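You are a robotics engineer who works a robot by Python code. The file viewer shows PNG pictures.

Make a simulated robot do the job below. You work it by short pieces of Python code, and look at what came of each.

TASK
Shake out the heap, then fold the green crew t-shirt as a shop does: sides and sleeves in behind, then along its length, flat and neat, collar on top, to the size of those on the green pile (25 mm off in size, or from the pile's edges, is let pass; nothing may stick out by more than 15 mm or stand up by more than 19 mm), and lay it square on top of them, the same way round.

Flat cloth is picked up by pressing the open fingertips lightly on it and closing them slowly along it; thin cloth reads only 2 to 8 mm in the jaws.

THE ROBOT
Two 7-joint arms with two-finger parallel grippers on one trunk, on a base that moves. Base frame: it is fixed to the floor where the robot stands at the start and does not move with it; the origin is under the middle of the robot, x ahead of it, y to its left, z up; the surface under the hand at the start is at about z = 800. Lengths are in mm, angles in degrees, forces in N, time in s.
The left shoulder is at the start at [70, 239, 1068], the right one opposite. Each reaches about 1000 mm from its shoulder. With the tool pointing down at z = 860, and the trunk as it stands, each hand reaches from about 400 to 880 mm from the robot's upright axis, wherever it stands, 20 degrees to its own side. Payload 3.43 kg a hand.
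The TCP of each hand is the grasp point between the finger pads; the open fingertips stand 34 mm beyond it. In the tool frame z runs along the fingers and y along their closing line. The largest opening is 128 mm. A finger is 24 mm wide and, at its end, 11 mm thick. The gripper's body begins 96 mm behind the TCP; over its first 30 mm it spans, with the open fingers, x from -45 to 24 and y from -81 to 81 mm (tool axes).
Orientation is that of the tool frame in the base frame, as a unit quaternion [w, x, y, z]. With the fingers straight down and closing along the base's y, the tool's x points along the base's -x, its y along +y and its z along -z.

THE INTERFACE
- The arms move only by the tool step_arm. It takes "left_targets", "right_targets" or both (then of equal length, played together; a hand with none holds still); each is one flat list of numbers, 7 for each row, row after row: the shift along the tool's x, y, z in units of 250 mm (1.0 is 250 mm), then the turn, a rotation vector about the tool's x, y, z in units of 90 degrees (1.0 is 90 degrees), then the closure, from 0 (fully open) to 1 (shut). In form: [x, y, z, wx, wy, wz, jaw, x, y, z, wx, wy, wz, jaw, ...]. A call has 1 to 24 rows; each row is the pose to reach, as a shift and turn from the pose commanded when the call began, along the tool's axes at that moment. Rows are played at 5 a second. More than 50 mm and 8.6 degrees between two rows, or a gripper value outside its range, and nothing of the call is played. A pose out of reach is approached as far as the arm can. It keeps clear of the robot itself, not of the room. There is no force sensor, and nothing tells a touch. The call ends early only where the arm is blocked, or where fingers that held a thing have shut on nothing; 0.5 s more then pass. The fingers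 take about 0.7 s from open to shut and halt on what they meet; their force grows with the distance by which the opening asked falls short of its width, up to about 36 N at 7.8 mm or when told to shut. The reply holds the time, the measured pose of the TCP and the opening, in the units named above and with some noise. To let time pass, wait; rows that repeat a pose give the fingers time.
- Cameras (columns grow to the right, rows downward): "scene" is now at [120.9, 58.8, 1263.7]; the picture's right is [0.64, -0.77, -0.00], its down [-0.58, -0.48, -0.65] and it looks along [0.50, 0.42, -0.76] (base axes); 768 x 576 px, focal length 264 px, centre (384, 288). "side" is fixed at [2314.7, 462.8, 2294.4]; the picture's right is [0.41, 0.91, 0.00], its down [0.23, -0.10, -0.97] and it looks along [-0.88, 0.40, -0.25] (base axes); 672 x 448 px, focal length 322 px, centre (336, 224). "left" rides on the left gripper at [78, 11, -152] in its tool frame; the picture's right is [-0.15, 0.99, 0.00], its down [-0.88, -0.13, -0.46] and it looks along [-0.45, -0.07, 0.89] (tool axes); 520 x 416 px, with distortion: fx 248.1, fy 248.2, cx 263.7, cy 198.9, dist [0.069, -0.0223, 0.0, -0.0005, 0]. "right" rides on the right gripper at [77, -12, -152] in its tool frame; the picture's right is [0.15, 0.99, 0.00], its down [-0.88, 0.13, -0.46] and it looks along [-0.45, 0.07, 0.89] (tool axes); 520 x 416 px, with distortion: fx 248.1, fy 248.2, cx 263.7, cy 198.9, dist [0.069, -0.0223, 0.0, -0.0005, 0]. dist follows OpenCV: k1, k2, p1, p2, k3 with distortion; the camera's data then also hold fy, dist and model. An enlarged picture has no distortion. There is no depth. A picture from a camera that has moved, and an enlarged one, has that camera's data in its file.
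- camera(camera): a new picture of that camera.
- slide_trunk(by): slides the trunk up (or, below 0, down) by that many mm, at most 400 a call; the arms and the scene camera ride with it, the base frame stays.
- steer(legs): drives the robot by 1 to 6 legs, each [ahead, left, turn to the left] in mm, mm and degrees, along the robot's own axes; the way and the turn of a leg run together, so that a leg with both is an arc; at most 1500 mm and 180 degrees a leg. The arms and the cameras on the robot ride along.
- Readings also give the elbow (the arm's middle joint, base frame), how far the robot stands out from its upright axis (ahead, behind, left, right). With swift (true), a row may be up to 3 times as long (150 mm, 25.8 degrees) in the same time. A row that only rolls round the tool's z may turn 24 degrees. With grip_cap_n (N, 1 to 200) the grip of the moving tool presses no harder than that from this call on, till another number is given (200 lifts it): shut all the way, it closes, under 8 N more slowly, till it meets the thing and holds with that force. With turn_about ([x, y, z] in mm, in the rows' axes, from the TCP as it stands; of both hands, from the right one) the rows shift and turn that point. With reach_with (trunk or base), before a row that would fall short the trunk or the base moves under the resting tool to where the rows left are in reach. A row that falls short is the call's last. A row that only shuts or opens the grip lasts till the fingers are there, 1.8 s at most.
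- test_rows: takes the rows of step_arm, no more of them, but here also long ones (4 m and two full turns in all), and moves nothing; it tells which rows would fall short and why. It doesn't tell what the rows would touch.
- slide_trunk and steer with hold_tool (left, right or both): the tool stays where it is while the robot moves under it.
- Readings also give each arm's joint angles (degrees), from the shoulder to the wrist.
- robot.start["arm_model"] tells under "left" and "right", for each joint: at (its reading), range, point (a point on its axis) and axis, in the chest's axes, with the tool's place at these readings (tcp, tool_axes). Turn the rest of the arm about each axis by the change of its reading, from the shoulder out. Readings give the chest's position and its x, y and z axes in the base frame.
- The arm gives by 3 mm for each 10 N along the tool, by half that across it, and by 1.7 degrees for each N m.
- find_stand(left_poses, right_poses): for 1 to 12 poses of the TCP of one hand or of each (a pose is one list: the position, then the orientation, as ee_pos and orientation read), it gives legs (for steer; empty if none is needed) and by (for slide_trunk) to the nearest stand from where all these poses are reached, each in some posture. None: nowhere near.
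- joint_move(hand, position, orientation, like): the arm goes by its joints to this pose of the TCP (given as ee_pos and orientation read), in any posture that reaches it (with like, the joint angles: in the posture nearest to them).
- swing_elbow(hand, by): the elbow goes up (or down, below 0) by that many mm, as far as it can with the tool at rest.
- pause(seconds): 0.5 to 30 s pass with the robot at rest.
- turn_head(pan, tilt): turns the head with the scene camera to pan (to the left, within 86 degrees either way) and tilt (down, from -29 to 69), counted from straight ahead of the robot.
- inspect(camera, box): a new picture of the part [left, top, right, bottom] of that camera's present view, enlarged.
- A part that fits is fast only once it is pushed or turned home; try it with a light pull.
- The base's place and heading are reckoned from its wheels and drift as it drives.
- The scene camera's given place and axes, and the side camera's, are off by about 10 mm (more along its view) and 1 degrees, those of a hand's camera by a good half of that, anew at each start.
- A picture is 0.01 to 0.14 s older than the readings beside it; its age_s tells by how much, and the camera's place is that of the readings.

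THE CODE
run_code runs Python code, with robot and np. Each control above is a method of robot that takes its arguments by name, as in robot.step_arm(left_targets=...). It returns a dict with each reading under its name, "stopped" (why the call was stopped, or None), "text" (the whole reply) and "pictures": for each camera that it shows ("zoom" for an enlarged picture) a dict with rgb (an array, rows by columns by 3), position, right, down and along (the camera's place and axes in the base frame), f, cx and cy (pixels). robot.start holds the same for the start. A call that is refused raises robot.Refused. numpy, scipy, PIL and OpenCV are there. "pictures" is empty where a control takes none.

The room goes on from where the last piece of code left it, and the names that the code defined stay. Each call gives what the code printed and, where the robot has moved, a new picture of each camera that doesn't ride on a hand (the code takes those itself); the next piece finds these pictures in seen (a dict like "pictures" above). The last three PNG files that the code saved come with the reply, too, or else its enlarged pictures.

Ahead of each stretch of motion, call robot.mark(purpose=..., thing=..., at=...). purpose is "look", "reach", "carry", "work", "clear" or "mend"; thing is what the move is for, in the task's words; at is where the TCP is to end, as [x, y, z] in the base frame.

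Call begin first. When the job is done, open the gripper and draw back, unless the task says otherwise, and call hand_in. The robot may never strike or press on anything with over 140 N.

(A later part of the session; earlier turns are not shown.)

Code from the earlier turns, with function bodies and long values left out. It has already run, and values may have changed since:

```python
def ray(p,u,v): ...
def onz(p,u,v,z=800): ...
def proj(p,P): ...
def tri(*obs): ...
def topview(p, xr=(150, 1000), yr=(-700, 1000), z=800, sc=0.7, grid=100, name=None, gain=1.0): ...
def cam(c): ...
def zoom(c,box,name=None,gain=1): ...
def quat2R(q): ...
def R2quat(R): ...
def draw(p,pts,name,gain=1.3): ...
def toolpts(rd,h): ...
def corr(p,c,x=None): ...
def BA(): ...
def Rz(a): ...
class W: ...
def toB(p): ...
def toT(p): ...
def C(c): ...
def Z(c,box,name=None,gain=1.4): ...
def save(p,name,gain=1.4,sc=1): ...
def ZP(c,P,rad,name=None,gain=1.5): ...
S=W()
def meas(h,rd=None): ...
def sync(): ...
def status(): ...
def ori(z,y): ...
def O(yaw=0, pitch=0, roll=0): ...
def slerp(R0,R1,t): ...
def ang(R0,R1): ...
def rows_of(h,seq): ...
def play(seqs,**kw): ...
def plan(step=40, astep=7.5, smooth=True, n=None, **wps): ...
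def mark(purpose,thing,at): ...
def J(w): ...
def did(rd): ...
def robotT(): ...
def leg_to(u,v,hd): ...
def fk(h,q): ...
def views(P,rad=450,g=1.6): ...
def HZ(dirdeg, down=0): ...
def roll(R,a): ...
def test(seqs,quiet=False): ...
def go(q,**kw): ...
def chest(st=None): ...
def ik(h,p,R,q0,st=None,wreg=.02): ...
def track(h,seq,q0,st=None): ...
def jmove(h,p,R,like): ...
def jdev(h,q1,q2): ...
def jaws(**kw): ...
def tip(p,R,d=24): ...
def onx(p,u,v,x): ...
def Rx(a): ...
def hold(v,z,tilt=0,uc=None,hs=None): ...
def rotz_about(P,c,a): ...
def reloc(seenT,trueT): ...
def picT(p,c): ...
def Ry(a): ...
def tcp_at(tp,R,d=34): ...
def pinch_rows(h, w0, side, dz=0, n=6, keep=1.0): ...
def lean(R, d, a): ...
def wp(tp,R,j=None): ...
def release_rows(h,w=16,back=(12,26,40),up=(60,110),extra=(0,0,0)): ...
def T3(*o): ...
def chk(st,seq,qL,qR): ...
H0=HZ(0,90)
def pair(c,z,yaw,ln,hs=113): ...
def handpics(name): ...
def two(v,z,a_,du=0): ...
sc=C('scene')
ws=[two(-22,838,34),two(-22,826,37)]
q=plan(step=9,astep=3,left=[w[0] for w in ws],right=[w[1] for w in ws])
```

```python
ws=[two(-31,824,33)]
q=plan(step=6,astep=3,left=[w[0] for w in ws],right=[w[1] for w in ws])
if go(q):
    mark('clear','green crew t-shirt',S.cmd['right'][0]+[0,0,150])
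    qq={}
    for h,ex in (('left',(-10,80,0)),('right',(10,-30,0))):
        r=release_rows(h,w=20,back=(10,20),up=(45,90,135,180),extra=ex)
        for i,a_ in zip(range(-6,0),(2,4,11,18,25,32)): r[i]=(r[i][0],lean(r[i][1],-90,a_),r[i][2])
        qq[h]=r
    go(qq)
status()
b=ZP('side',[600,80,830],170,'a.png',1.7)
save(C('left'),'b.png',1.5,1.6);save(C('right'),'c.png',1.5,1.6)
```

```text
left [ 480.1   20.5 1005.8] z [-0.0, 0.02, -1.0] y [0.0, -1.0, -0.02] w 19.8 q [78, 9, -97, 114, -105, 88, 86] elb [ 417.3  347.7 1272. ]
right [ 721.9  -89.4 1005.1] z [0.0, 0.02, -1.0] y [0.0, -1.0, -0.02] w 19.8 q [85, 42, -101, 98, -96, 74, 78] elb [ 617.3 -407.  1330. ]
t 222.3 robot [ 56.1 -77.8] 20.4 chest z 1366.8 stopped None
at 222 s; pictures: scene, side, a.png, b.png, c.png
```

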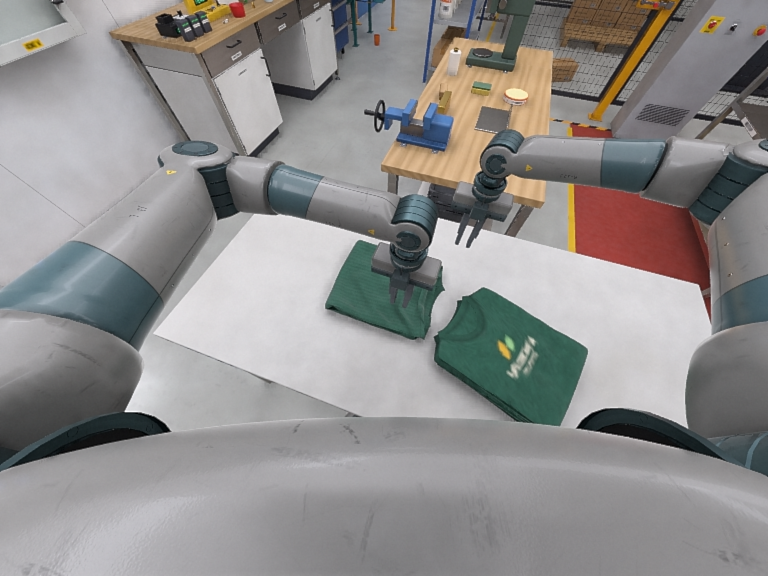

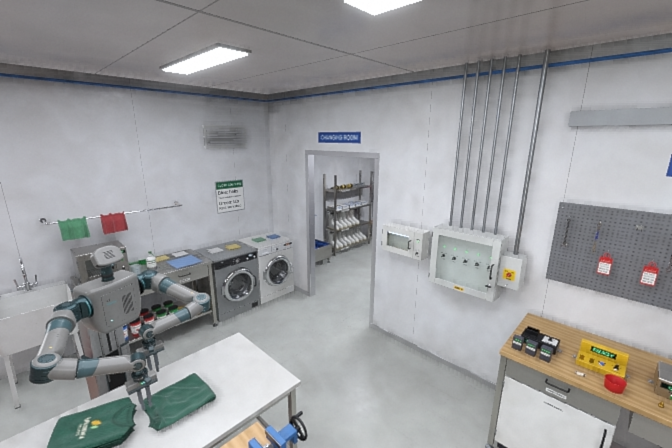

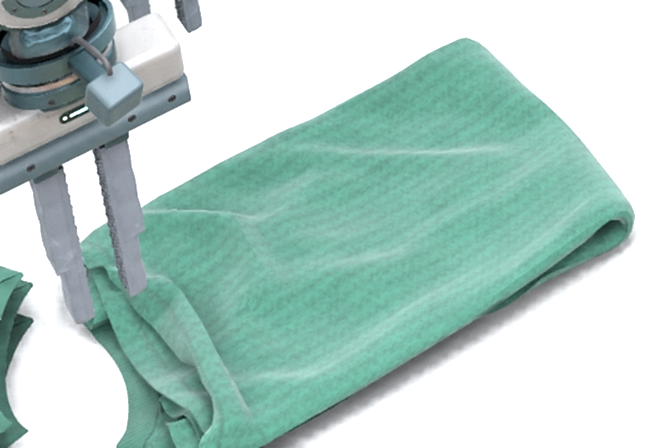

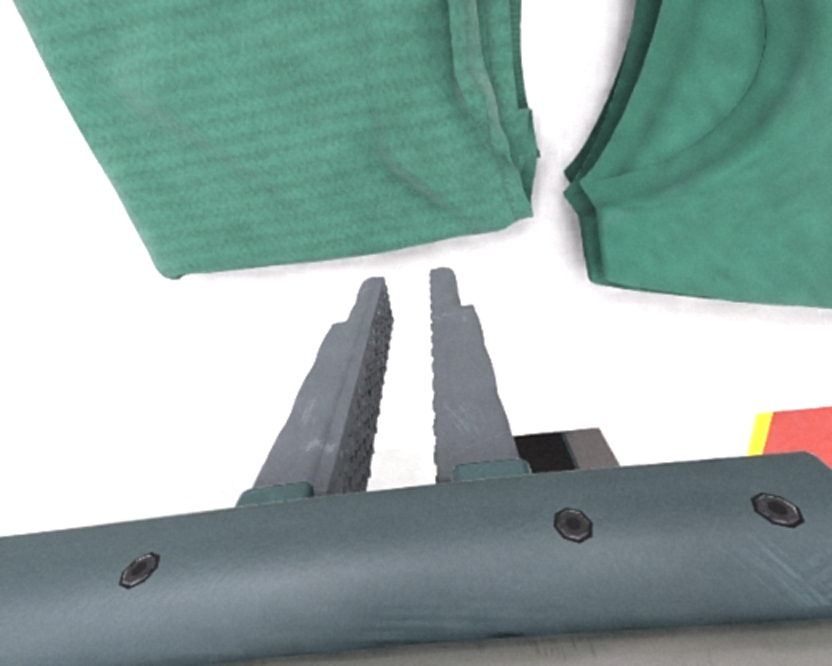

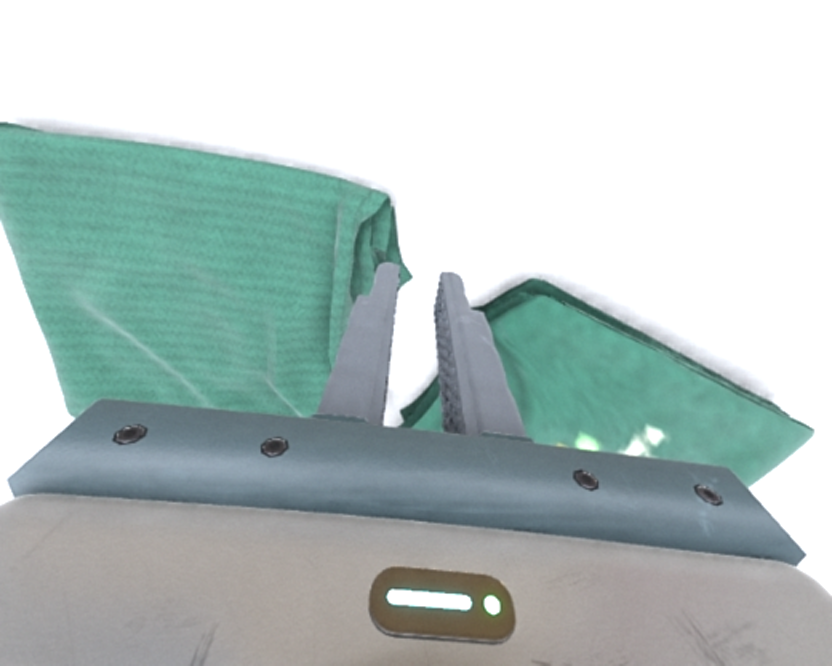

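```python
mark('reach','green crew t-shirt (collar end of the packet)',[713,-25,900])
q=plan(left=[([400,360,1060],HZ(20,90),J(44))],right=[([600,-420,1080],HZ(20,90),J(44))])
go(q);status()
sc=C('scene')
topview(sc,xr=(250,850),yr=(-560,330),z=820,sc=1.15,name='c.png',gain=1.5,grid=50)
b=ZP('side',[600,-20,825],105,'a.png',1.7)
a=ZP('scene',[600,-20,820],150,'b.png',1.8)
```

```text
left [ 398.9  360.1 1059.7] z [-0.0, -0.0, -1.0] y [0.34, -0.94, 0.0] w 44.1 q [83, 59, -94, 126, -99, 84, 67] elb [ 143.6  583.3 1335. ]
right [ 599.3 -420.2 1078.8] z [0.0, 0.0, -1.0] y [0.34, -0.94, -0.0] w 43.7 q [92, 92, -101, 126, -95, 82, 35] elb [ 377.3 -675.7 1362. ]
t 225.5 robot [ 56.1 -77.8] 20.4 chest z 1367.2 stopped None
at 225 s; pictures: scene, side, c.png, a.png, b.png
```

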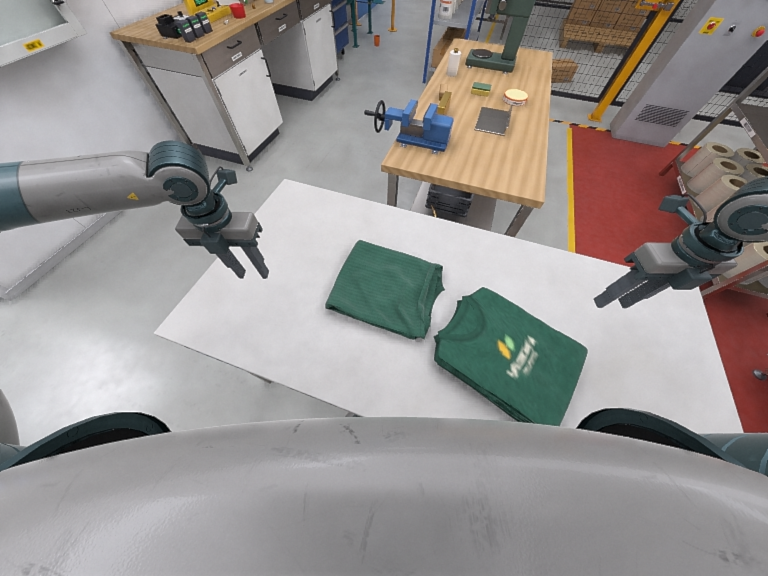

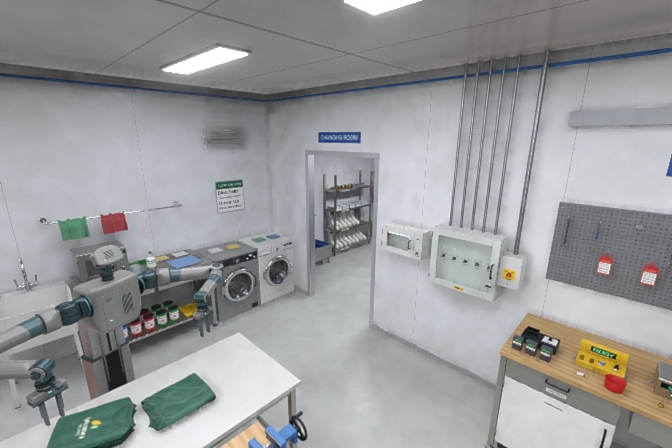

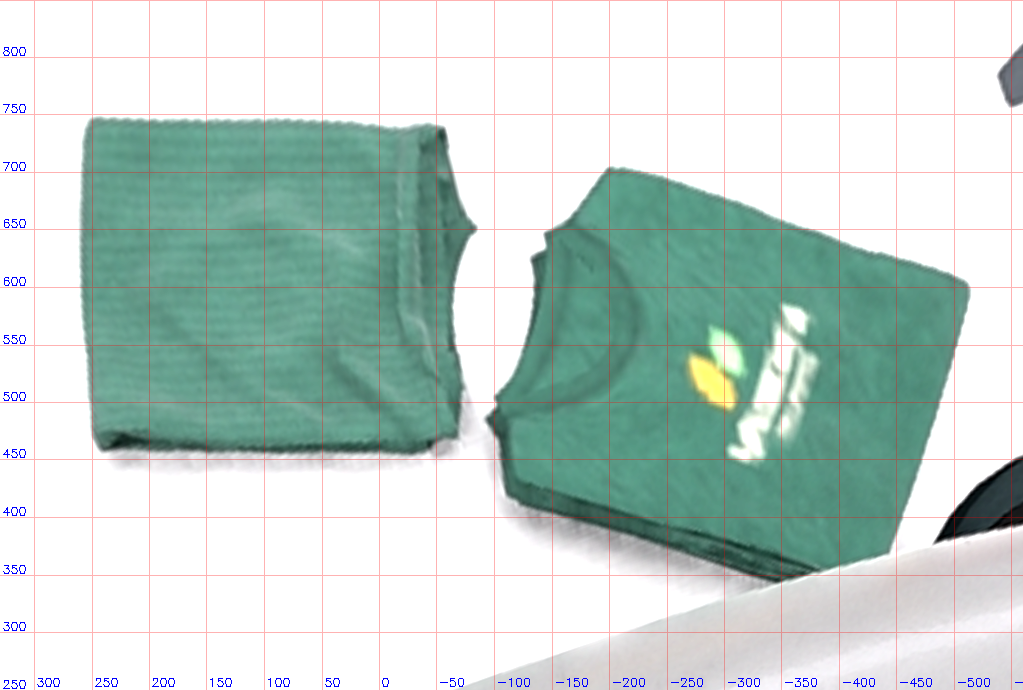

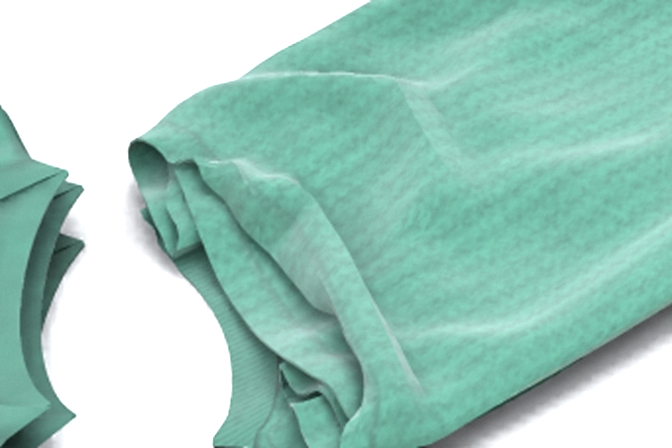

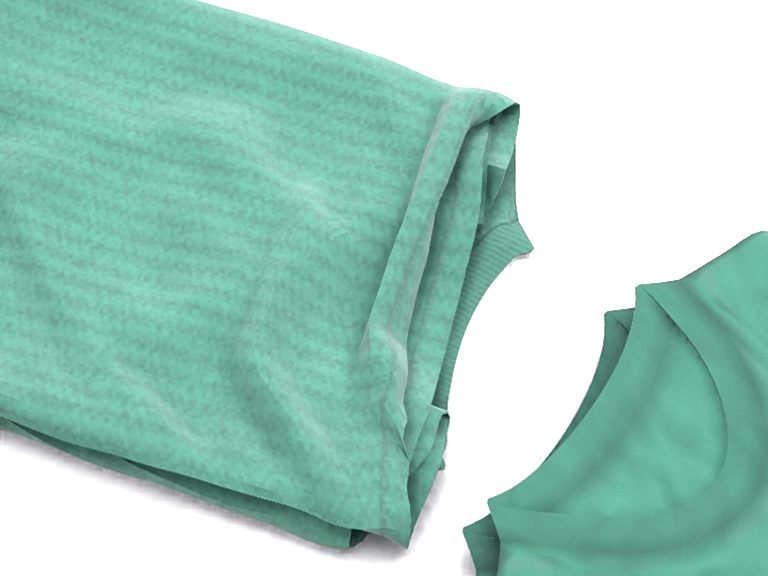

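```python
did(robot.steer(legs=[leg_to(35,-25,-25)]));status()
sc=C('scene')
topview(sc,xr=(200,1000),yr=(-600,330),z=850,sc=1.0,name='c.png',gain=1.5,grid=50)
zp=ZP('scene',[500,-300,850],240,'a.png',1.6)
```

```text
left [ 591.4   32.1 1059.7] z [-0.0, -0.0, -1.0] y [-0.44, -0.9, 0.0] w 44.1 q [83, 59, -94, 126, -99, 84, 67] elb [ 575.3  370.3 1335. ]
right [ 168.1 -653.2 1078.8] z [0.0, 0.0, -1.0] y [-0.44, -0.9, -0.0] w 43.7 q [92, 92, -101, 126, -95, 82, 35] elb [-169.5 -670.5 1362. ]
t 227.9 robot [ 37.7 -25.3] -25.6 chest z 1367.2 stopped None
at 228 s; pictures: scene, side, c.png, a.png
```

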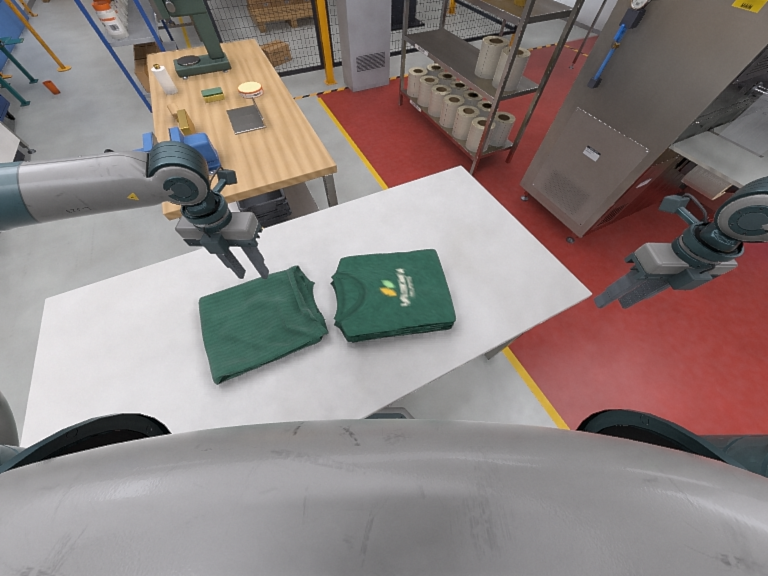

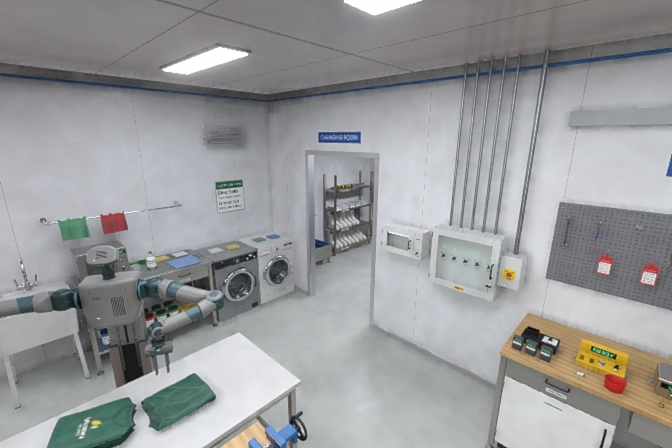

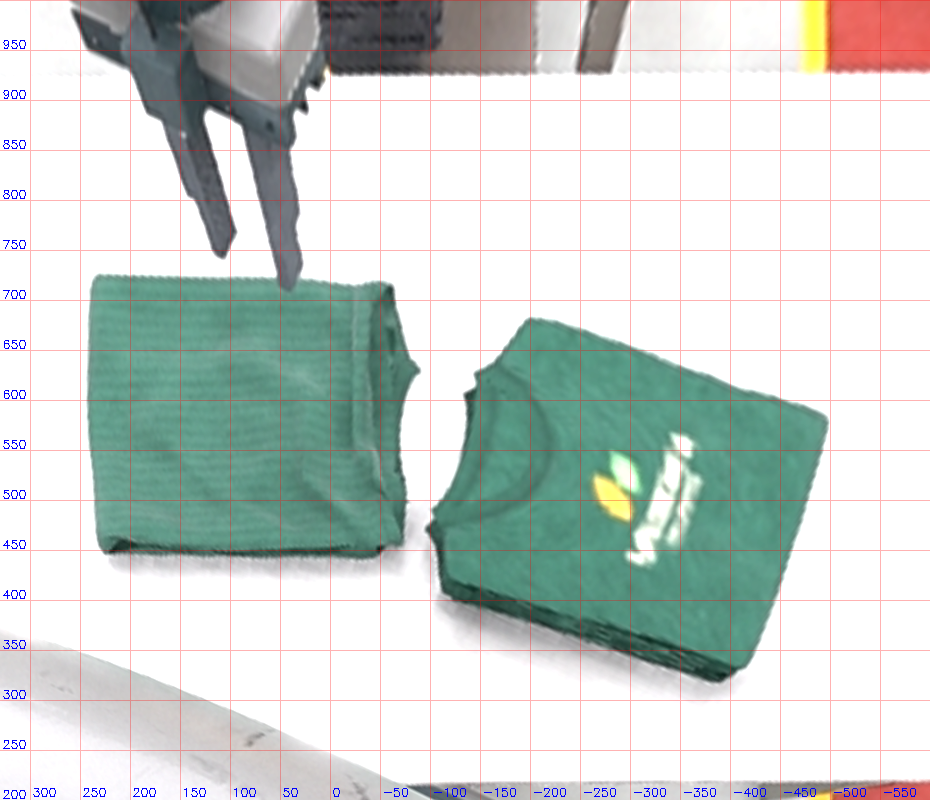

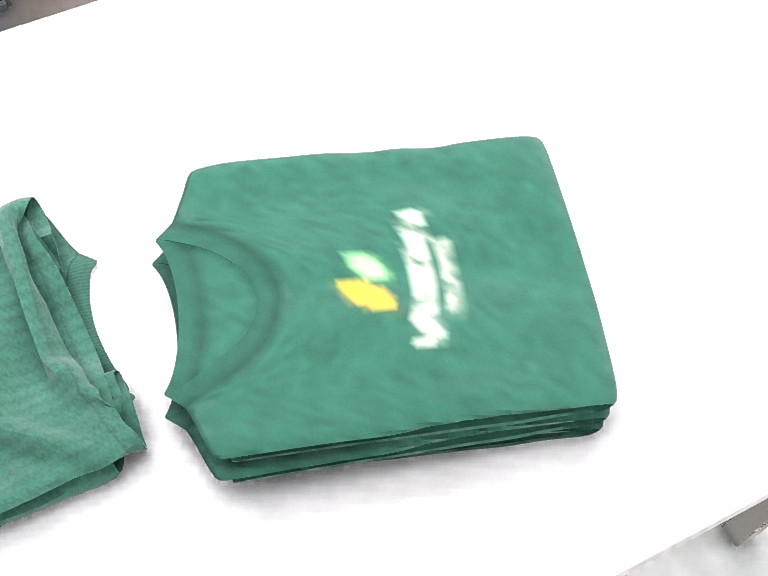

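```python
PILE={n:onz(zp,*uv,z) for n,uv,z in [('nc',(165,393),840),('fc',(156,239),840),('ns',(218,459),850),('fs',(190,172),850),('ff',(541,139),850),('nf',(616,402),850)]}
for k_,v_ in PILE.items(): print(k_,v_)
mark('reach','green crew t-shirt (shoulder corners)',[487,-48,838])
q=plan(step=45,astep=8,left=[wp([690,0,980],HZ(-10,90),J(46)),wp([712,-36,885],H0,J(46))],right=[wp([400,-250,1000],HZ(-10,90),J(48)),wp([486,-46,890],H0,J(50))])
go(q);status()
l=C('left');r_=C('right')
topview(l,xr=(630,790),yr=(-130,50),z=812,sc=4,grid=20,name='a.png',gain=1.5)
topview(r_,xr=(420,580),yr=(-140,40),z=812,sc=4,grid=20,name='b.png',gain=1.5)
b=ZP('side',[520,-60,825],80,'c.png',1.7)
```

```text
nc [ 495.4 -101.5  840. ]
fc [ 635.8 -145.4  840. ]
ns [ 422.4 -118.3  850. ]
fs [ 683.3 -196.6  850. ]
ff [ 580.7 -500.5  850. ]
nf [ 331.4 -415.4  850. ]
left [713.4 -35.  918.6] z [0.0, -0.0, -1.0] y [0.0, -1.0, 0.0] w 44.1 q [72, 44, -95, 93, -105, 73, 77] elb [ 604.3  271.2 1262. ]
right [486.6 -45.6 922.5] z [-0.0, -0.0, -1.0] y [0.0, -1.0, 0.0] w 49.8 q [72, -8, -105, 94, -109, 80, 80] elb [ 395.4 -363.8 1232. ]
t 232.5 robot [ 37.6 -25.4] -25.6 chest z 1366.7 stopped None
at 232 s; pictures: scene, side, a.png, b.png, c.png
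```

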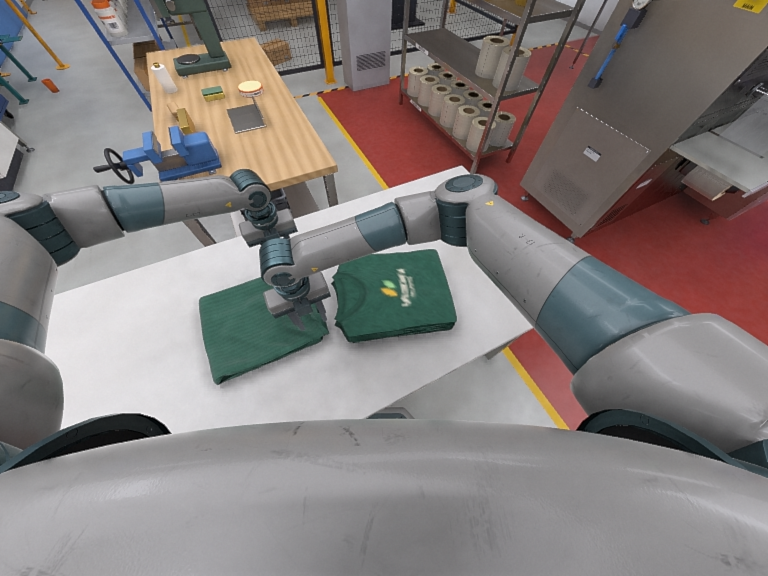

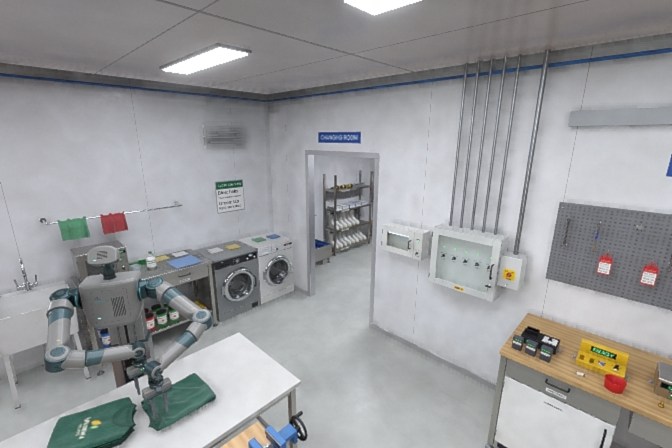

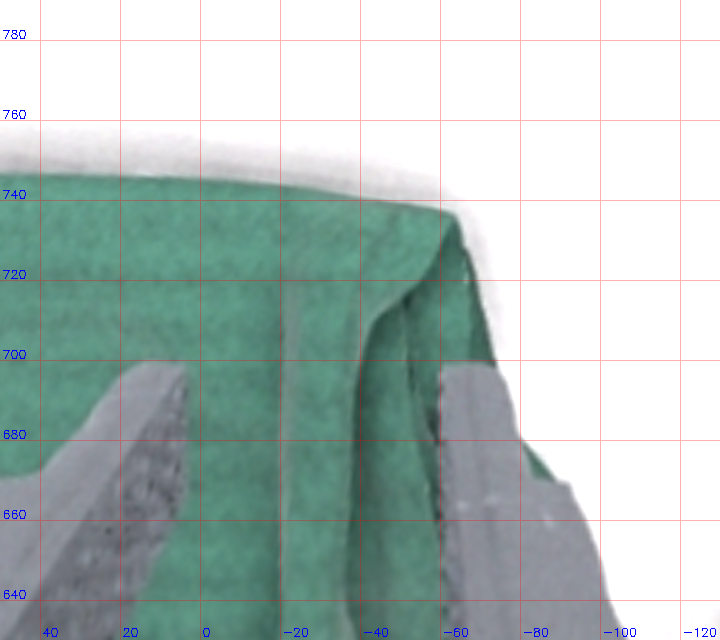

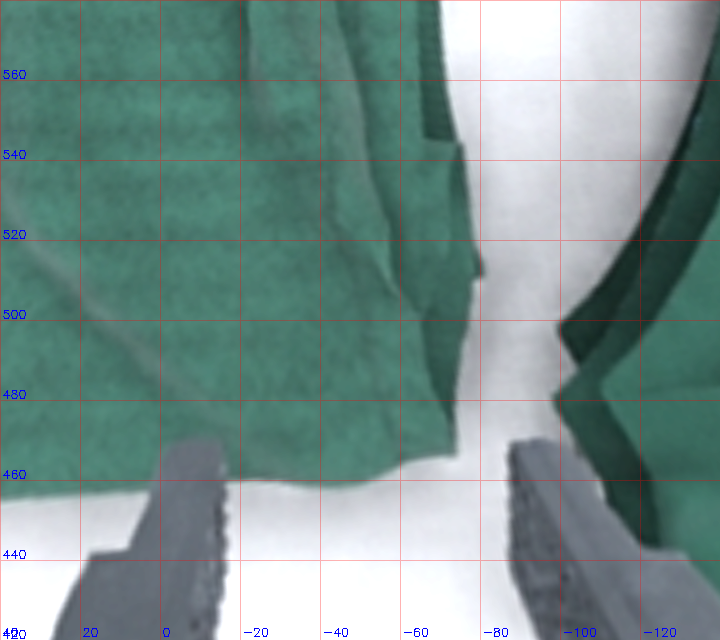

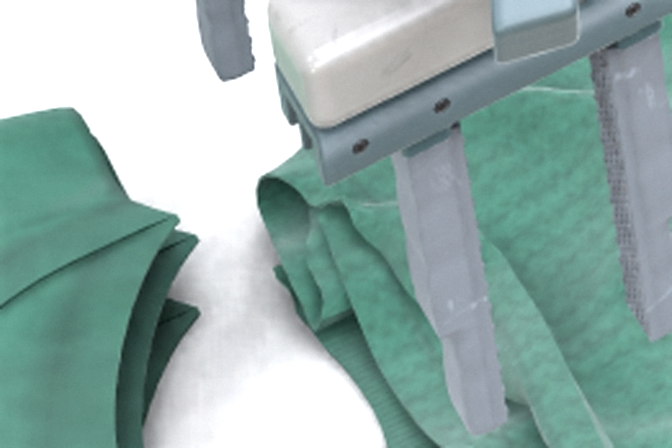

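```python
Rs=Rx(5)@H0
q=plan(step=16,left=[wp([711,-51,835],Rs,J(50)),wp([711,-51,804.5],Rs,J(50))],right=[wp([486,-53,840],Rs,J(48)),wp([486,-53,804.5],Rs,J(48))])
if go(q):
    status();handpics('a.png')
    b=ZP('side',[600,-60,825],110,'c.png',1.7)
```

```text
left [712.7 -53.8 839.9] z [-0.0, 0.09, -1.0] y [0.0, -1.0, -0.09] w 50.9 q [67, 36, -98, 81, -108, 72, 76] elb [ 602.6  213.6 1219. ]
right [486.6 -54.9 841.3] z [0.0, 0.09, -1.0] y [0.0, -1.0, -0.09] w 46.7 q [65, -4, -108, 88, -114, 70, 74] elb [ 368.4 -379.8 1177. ]
t 234.4 robot [ 37.7 -25.3] -25.6 chest z 1366.9 stopped None
at 235 s; pictures: scene, side, a.png, c.png
```

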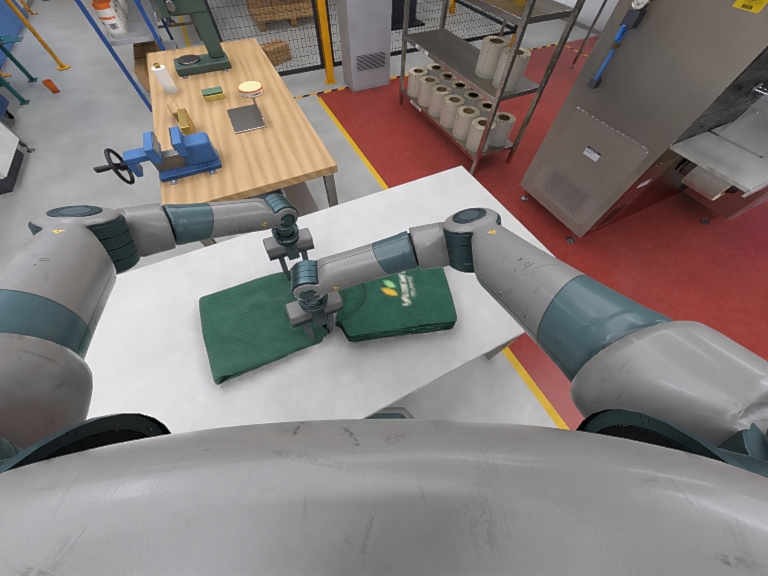

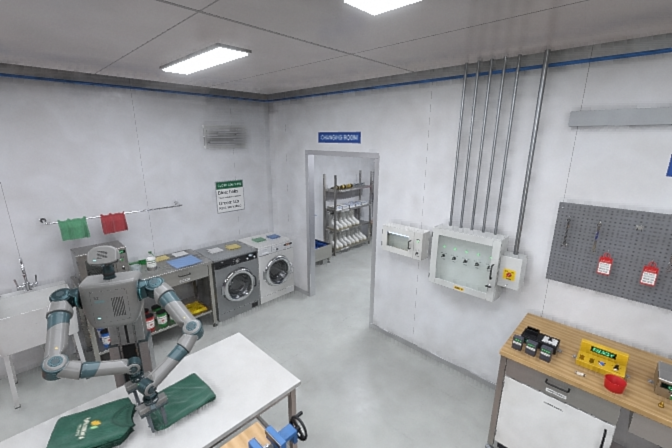

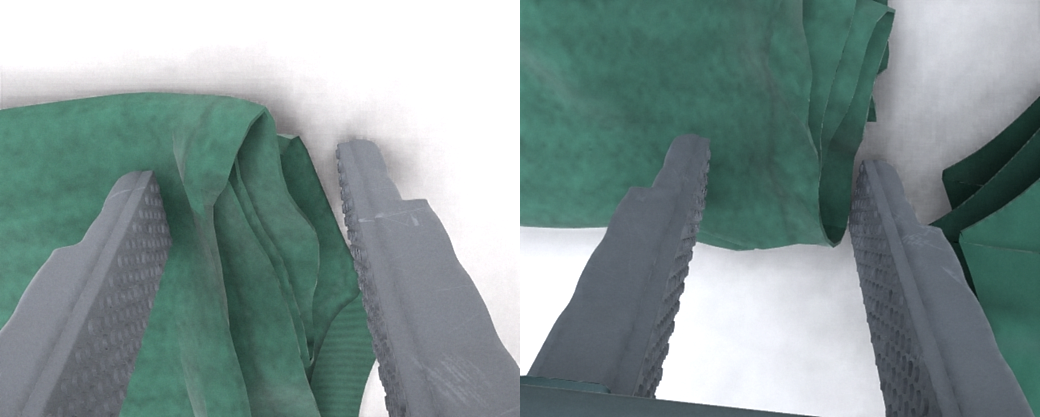

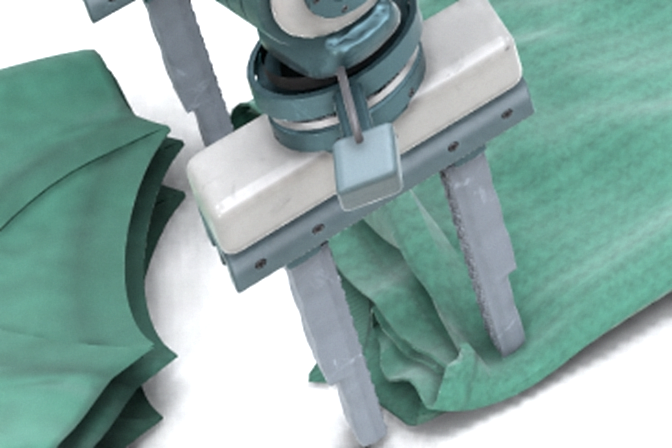

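```python
def scoop(inner,seq):
    out=[]
    for w,t in seq:
        R=Rx(t)@H0;c=np.array(inner,float)+R[:,1]*max(w,6)/2
        out.append(wp(c,R,J(w)))
    return out+[out[-1]]
qq={'left':scoop([711,-26,807],[(45,7.5),(38,9.5),(30,11),(22,12),(13,11),(0,8)]),'right':scoop([486,-29.5,808],[(42,9),(35,11.5),(28,13),(20,13),(12,11),(0,8)])}
go(qq);status();handpics('a.png')
b=ZP('side',[600,-40,825],110,'c.png',1.7)
save(C('right'),'b.png',1.5,1.6)
```

```text
left [712.4 -34.7 843.6] z [0.0, 0.14, -0.99] y [-0.0, -0.99, -0.14] w 7.2 q [67, 36, -98, 82, -108, 74, 77] elb [ 603.4  220.9 1223. ]
right [486.9 -37.8 843.7] z [0.0, 0.14, -0.99] y [-0.0, -0.99, -0.14] w 7.6 q [64, -5, -106, 88, -114, 68, 74] elb [ 367.1 -375.  1172. ]
t 237.5 robot [ 37.6 -25.4] -25.6 chest z 1366.8 stopped None
at 238 s; pictures: scene, side, a.png, c.png, b.png
```

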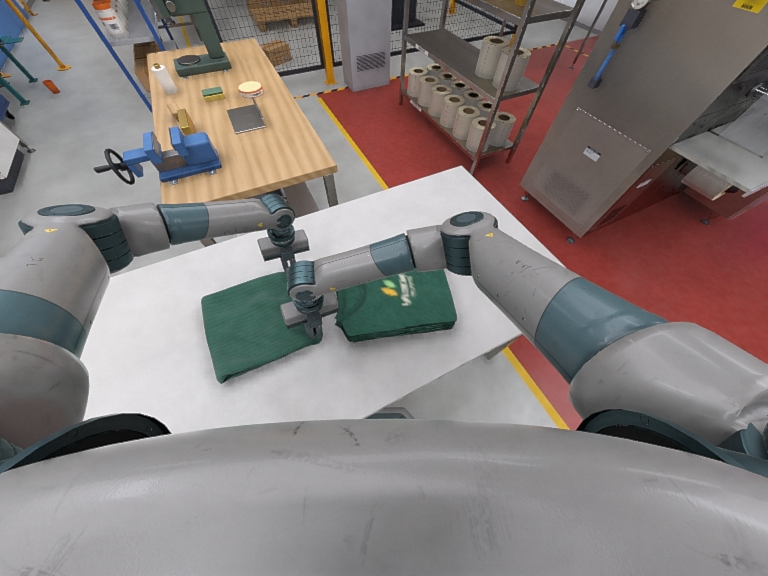

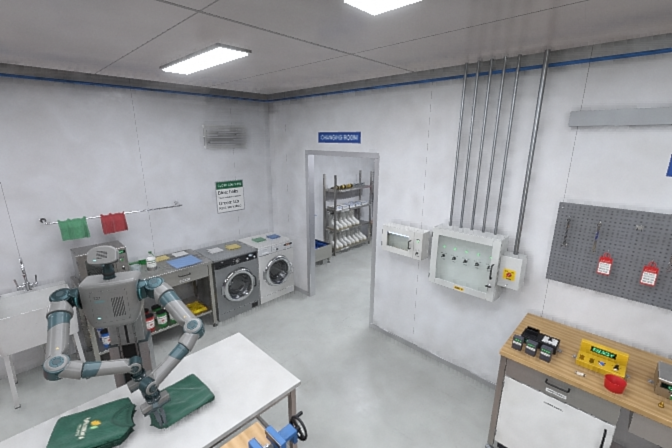

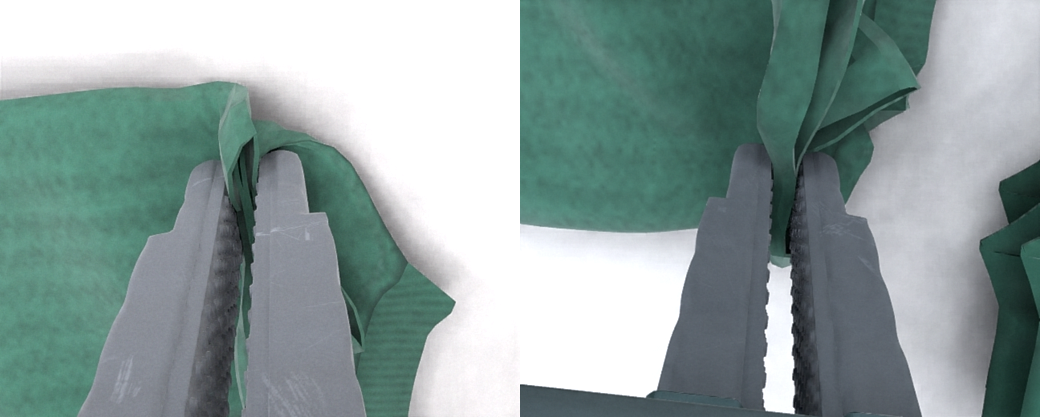

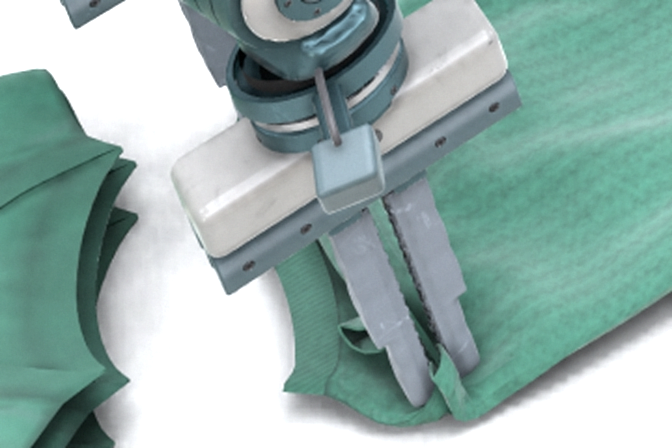

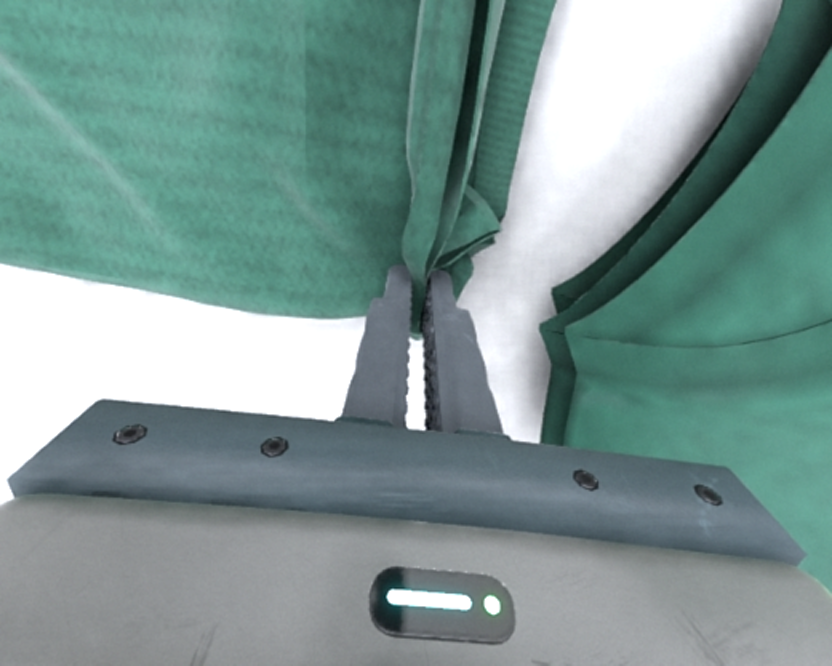

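```python
mark('carry','green crew t-shirt (folded, to the pile)',[646,-219,905])
q=plan(step=14,left=[wp([711,-22,862],Rx(3)@H0)],right=[wp([486,-25,862],Rx(3)@H0)])
go(q);status();handpics('a.png')
b=ZP('side',[600,-30,840],120,'c.png',1.7)
a=ZP('scene',[560,-30,840],130,'b.png',1.8)
```

```text
left [712.6 -23.2 896. ] z [-0.0, 0.05, -1.0] y [-0.0, -1.0, -0.05] w 6.8 q [71, 43, -97, 91, -106, 73, 77] elb [ 604.4  263.6 1255. ]
right [486.2 -26.8 894.3] z [0.0, 0.05, -1.0] y [-0.0, -1.0, -0.05] w 6.1 q [69, -9, -106, 91, -111, 76, 79] elb [ 389.3 -354.8 1209. ]
t 240.1 robot [ 37.6 -25.4] -25.6 chest z 1366.8 stopped None
at 241 s; pictures: scene, side, a.png, c.png, b.png
```

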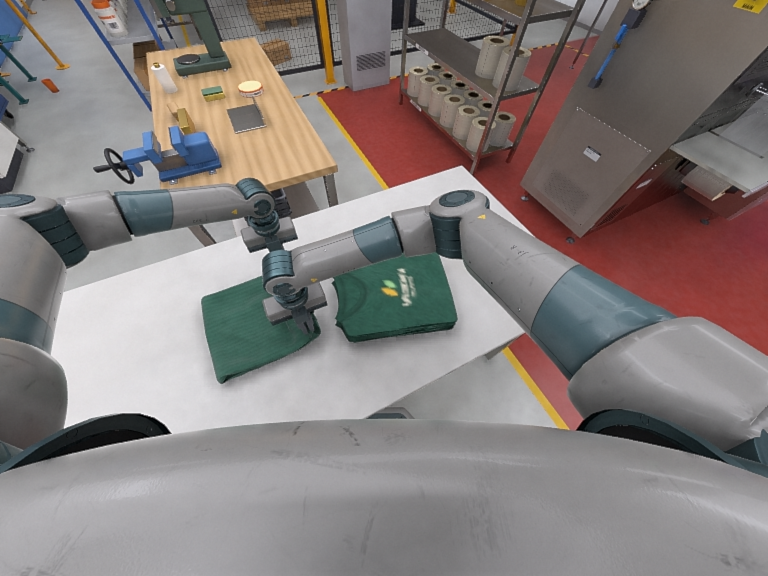

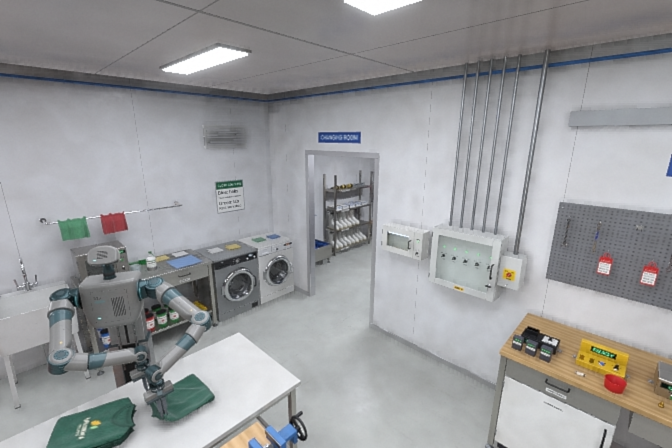

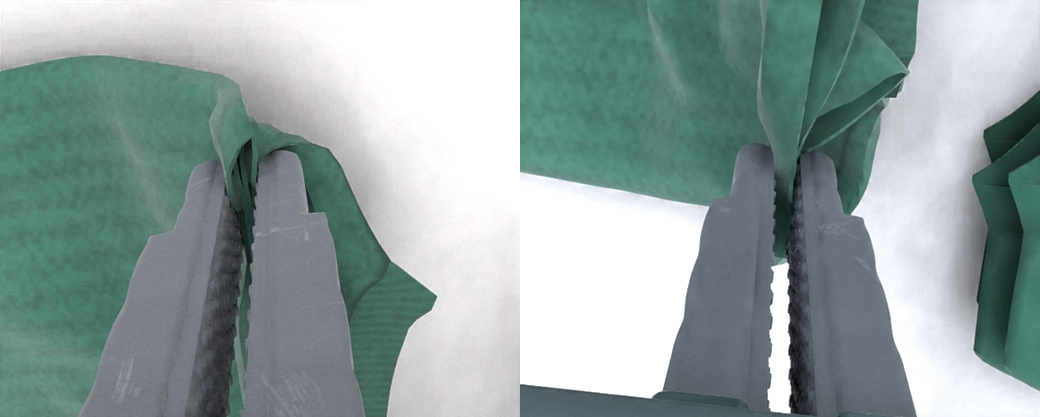

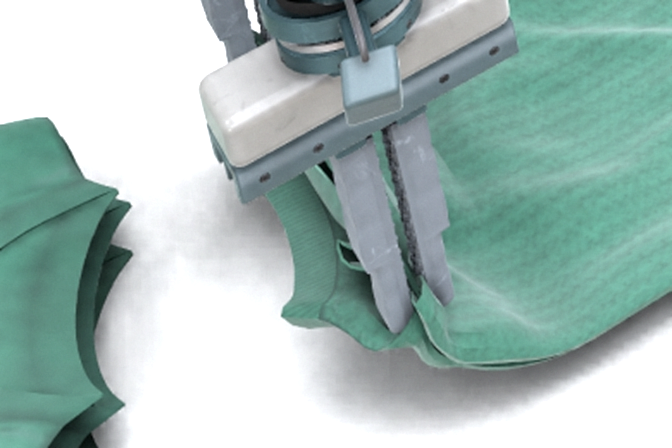

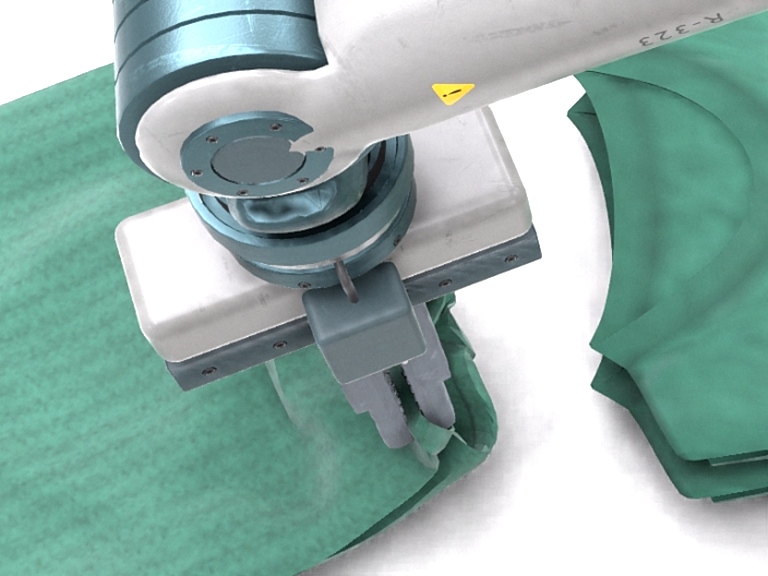

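```python
q=plan(step=22,left=[wp([711,10,940],Rx(0)@H0)],right=[wp([486,7,940],Rx(0)@H0)])
go(q);status();handpics('a.png')
b=ZP('side',[600,10,890],140,'c.png',1.7)
a=ZP('scene',[560,0,890],150,'b.png',1.8)
```

```text
left [712.7  10.1 973.7] z [0.0, 0.0, -1.0] y [-0.0, -1.0, -0.0] w 6.8 q [76, 51, -94, 100, -102, 77, 76] elb [ 595.1  318.  1294. ]
right [486.6   7.  972.3] z [-0.0, -0.0, -1.0] y [0.0, -1.0, 0.0] w 6.1 q [75, -14, -101, 92, -105, 84, 83] elb [ 409.8 -320.  1255. ]
t 242.1 robot [ 37.6 -25.4] -25.6 chest z 1366.8 stopped None
at 242 s; pictures: scene, side, a.png, c.png, b.png
```

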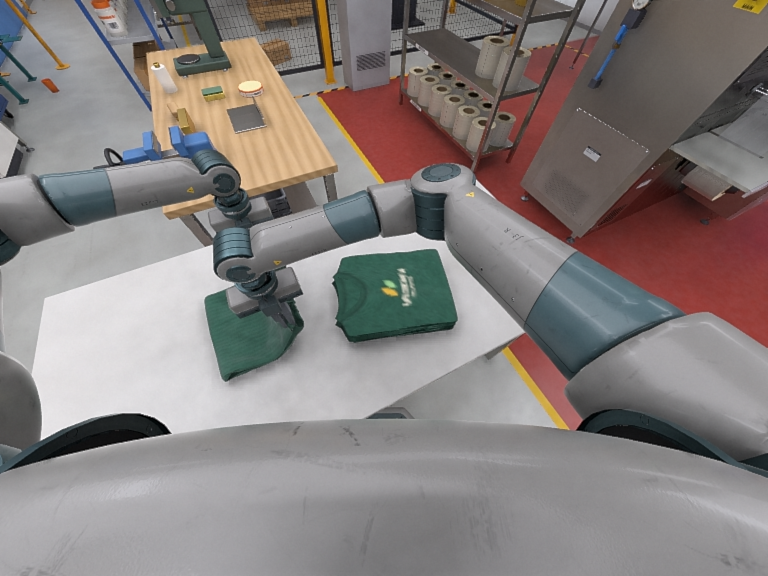

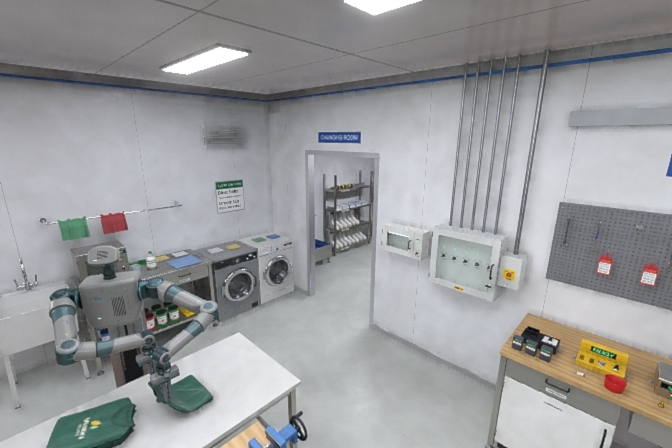

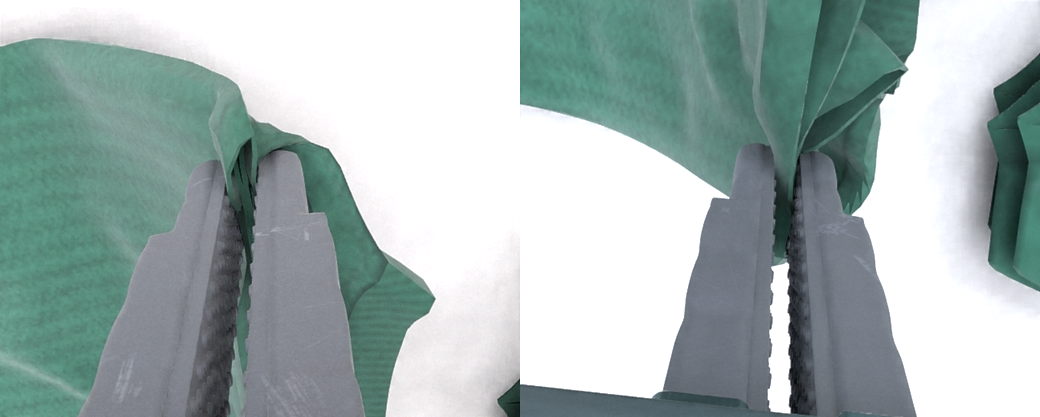

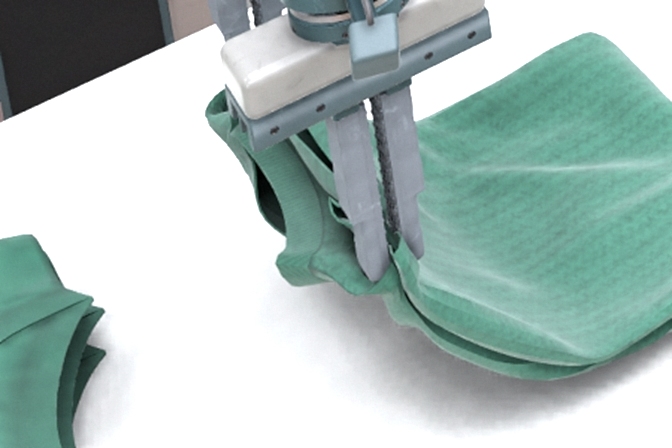

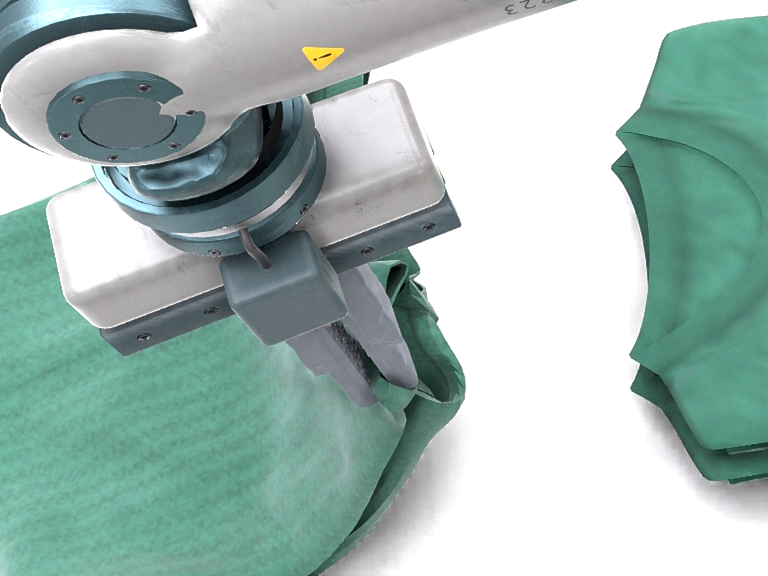

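```python
YAW=-17.7;AX=Rz(YAW)@np.array([0,1,0.]);LT=Rz(YAW)@np.array([1,0,0.]);PB=np.array([456,-461,0.])
def pr2(c,z,yaw,ln,skew=0):
    d=Rz(yaw)@np.array([112.7,1.5+skew,0]);c=np.array([c[0],c[1],z]);R=lean(HZ(yaw,90),yaw-90,ln)
    return wp(c+d,R),wp(c-d,R)
def onp(s_,z,ln,lat=0,skew=0): return pr2(PB+AX*s_+LT*lat,z,YAW,ln,skew)
ws=[pr2((599,15),1020,0,0),pr2((598,10),1100,0,0),pr2((592,-30),1165,-3,2),pr2((545,-230),1175,-12,10),onp(30,1172,20),onp(-12,1165,22)]
q=plan(step=30,astep=6,left=[w[0] for w in ws],right=[w[1] for w in ws])
ws2=[onp(20,1112,24),onp(90,1085,27),onp(170,1020,32),onp(240,935,37),onp(277,882,40)]
full=plan(step=30,astep=6,left=[w[0] for w in ws+ws2],right=[w[1] for w in ws+ws2]);print(test(full))
go(q);status();handpics('a.png')
b=ZP('side',[450,-440,1000],200,'c.png',1.7)
a=ZP('scene',[450,-440,980],220,'b.png',1.8)
```

```text
39 rows: every row is in reach
True
left [ 564.3 -494.3 1197.3] z [-0.11, -0.36, -0.93] y [-0.28, -0.88, 0.38] w 6.8 q [90, -2, -81, 65, -88, 77, 74] elb [ 567.1  -71.9 1374. ]
right [ 348.1 -427.9 1195.4] z [-0.11, -0.36, -0.93] y [-0.28, -0.88, 0.38] w 5.7 q [110, 36, -105, 132, -82, 100, 85] elb [ 210.3 -629.8 1483. ]
t 250.4 robot [ 37.6 -25.4] -25.6 chest z 1366.5 stopped None
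at 251 s; pictures: scene, side, a.png, c.png, b.png
```

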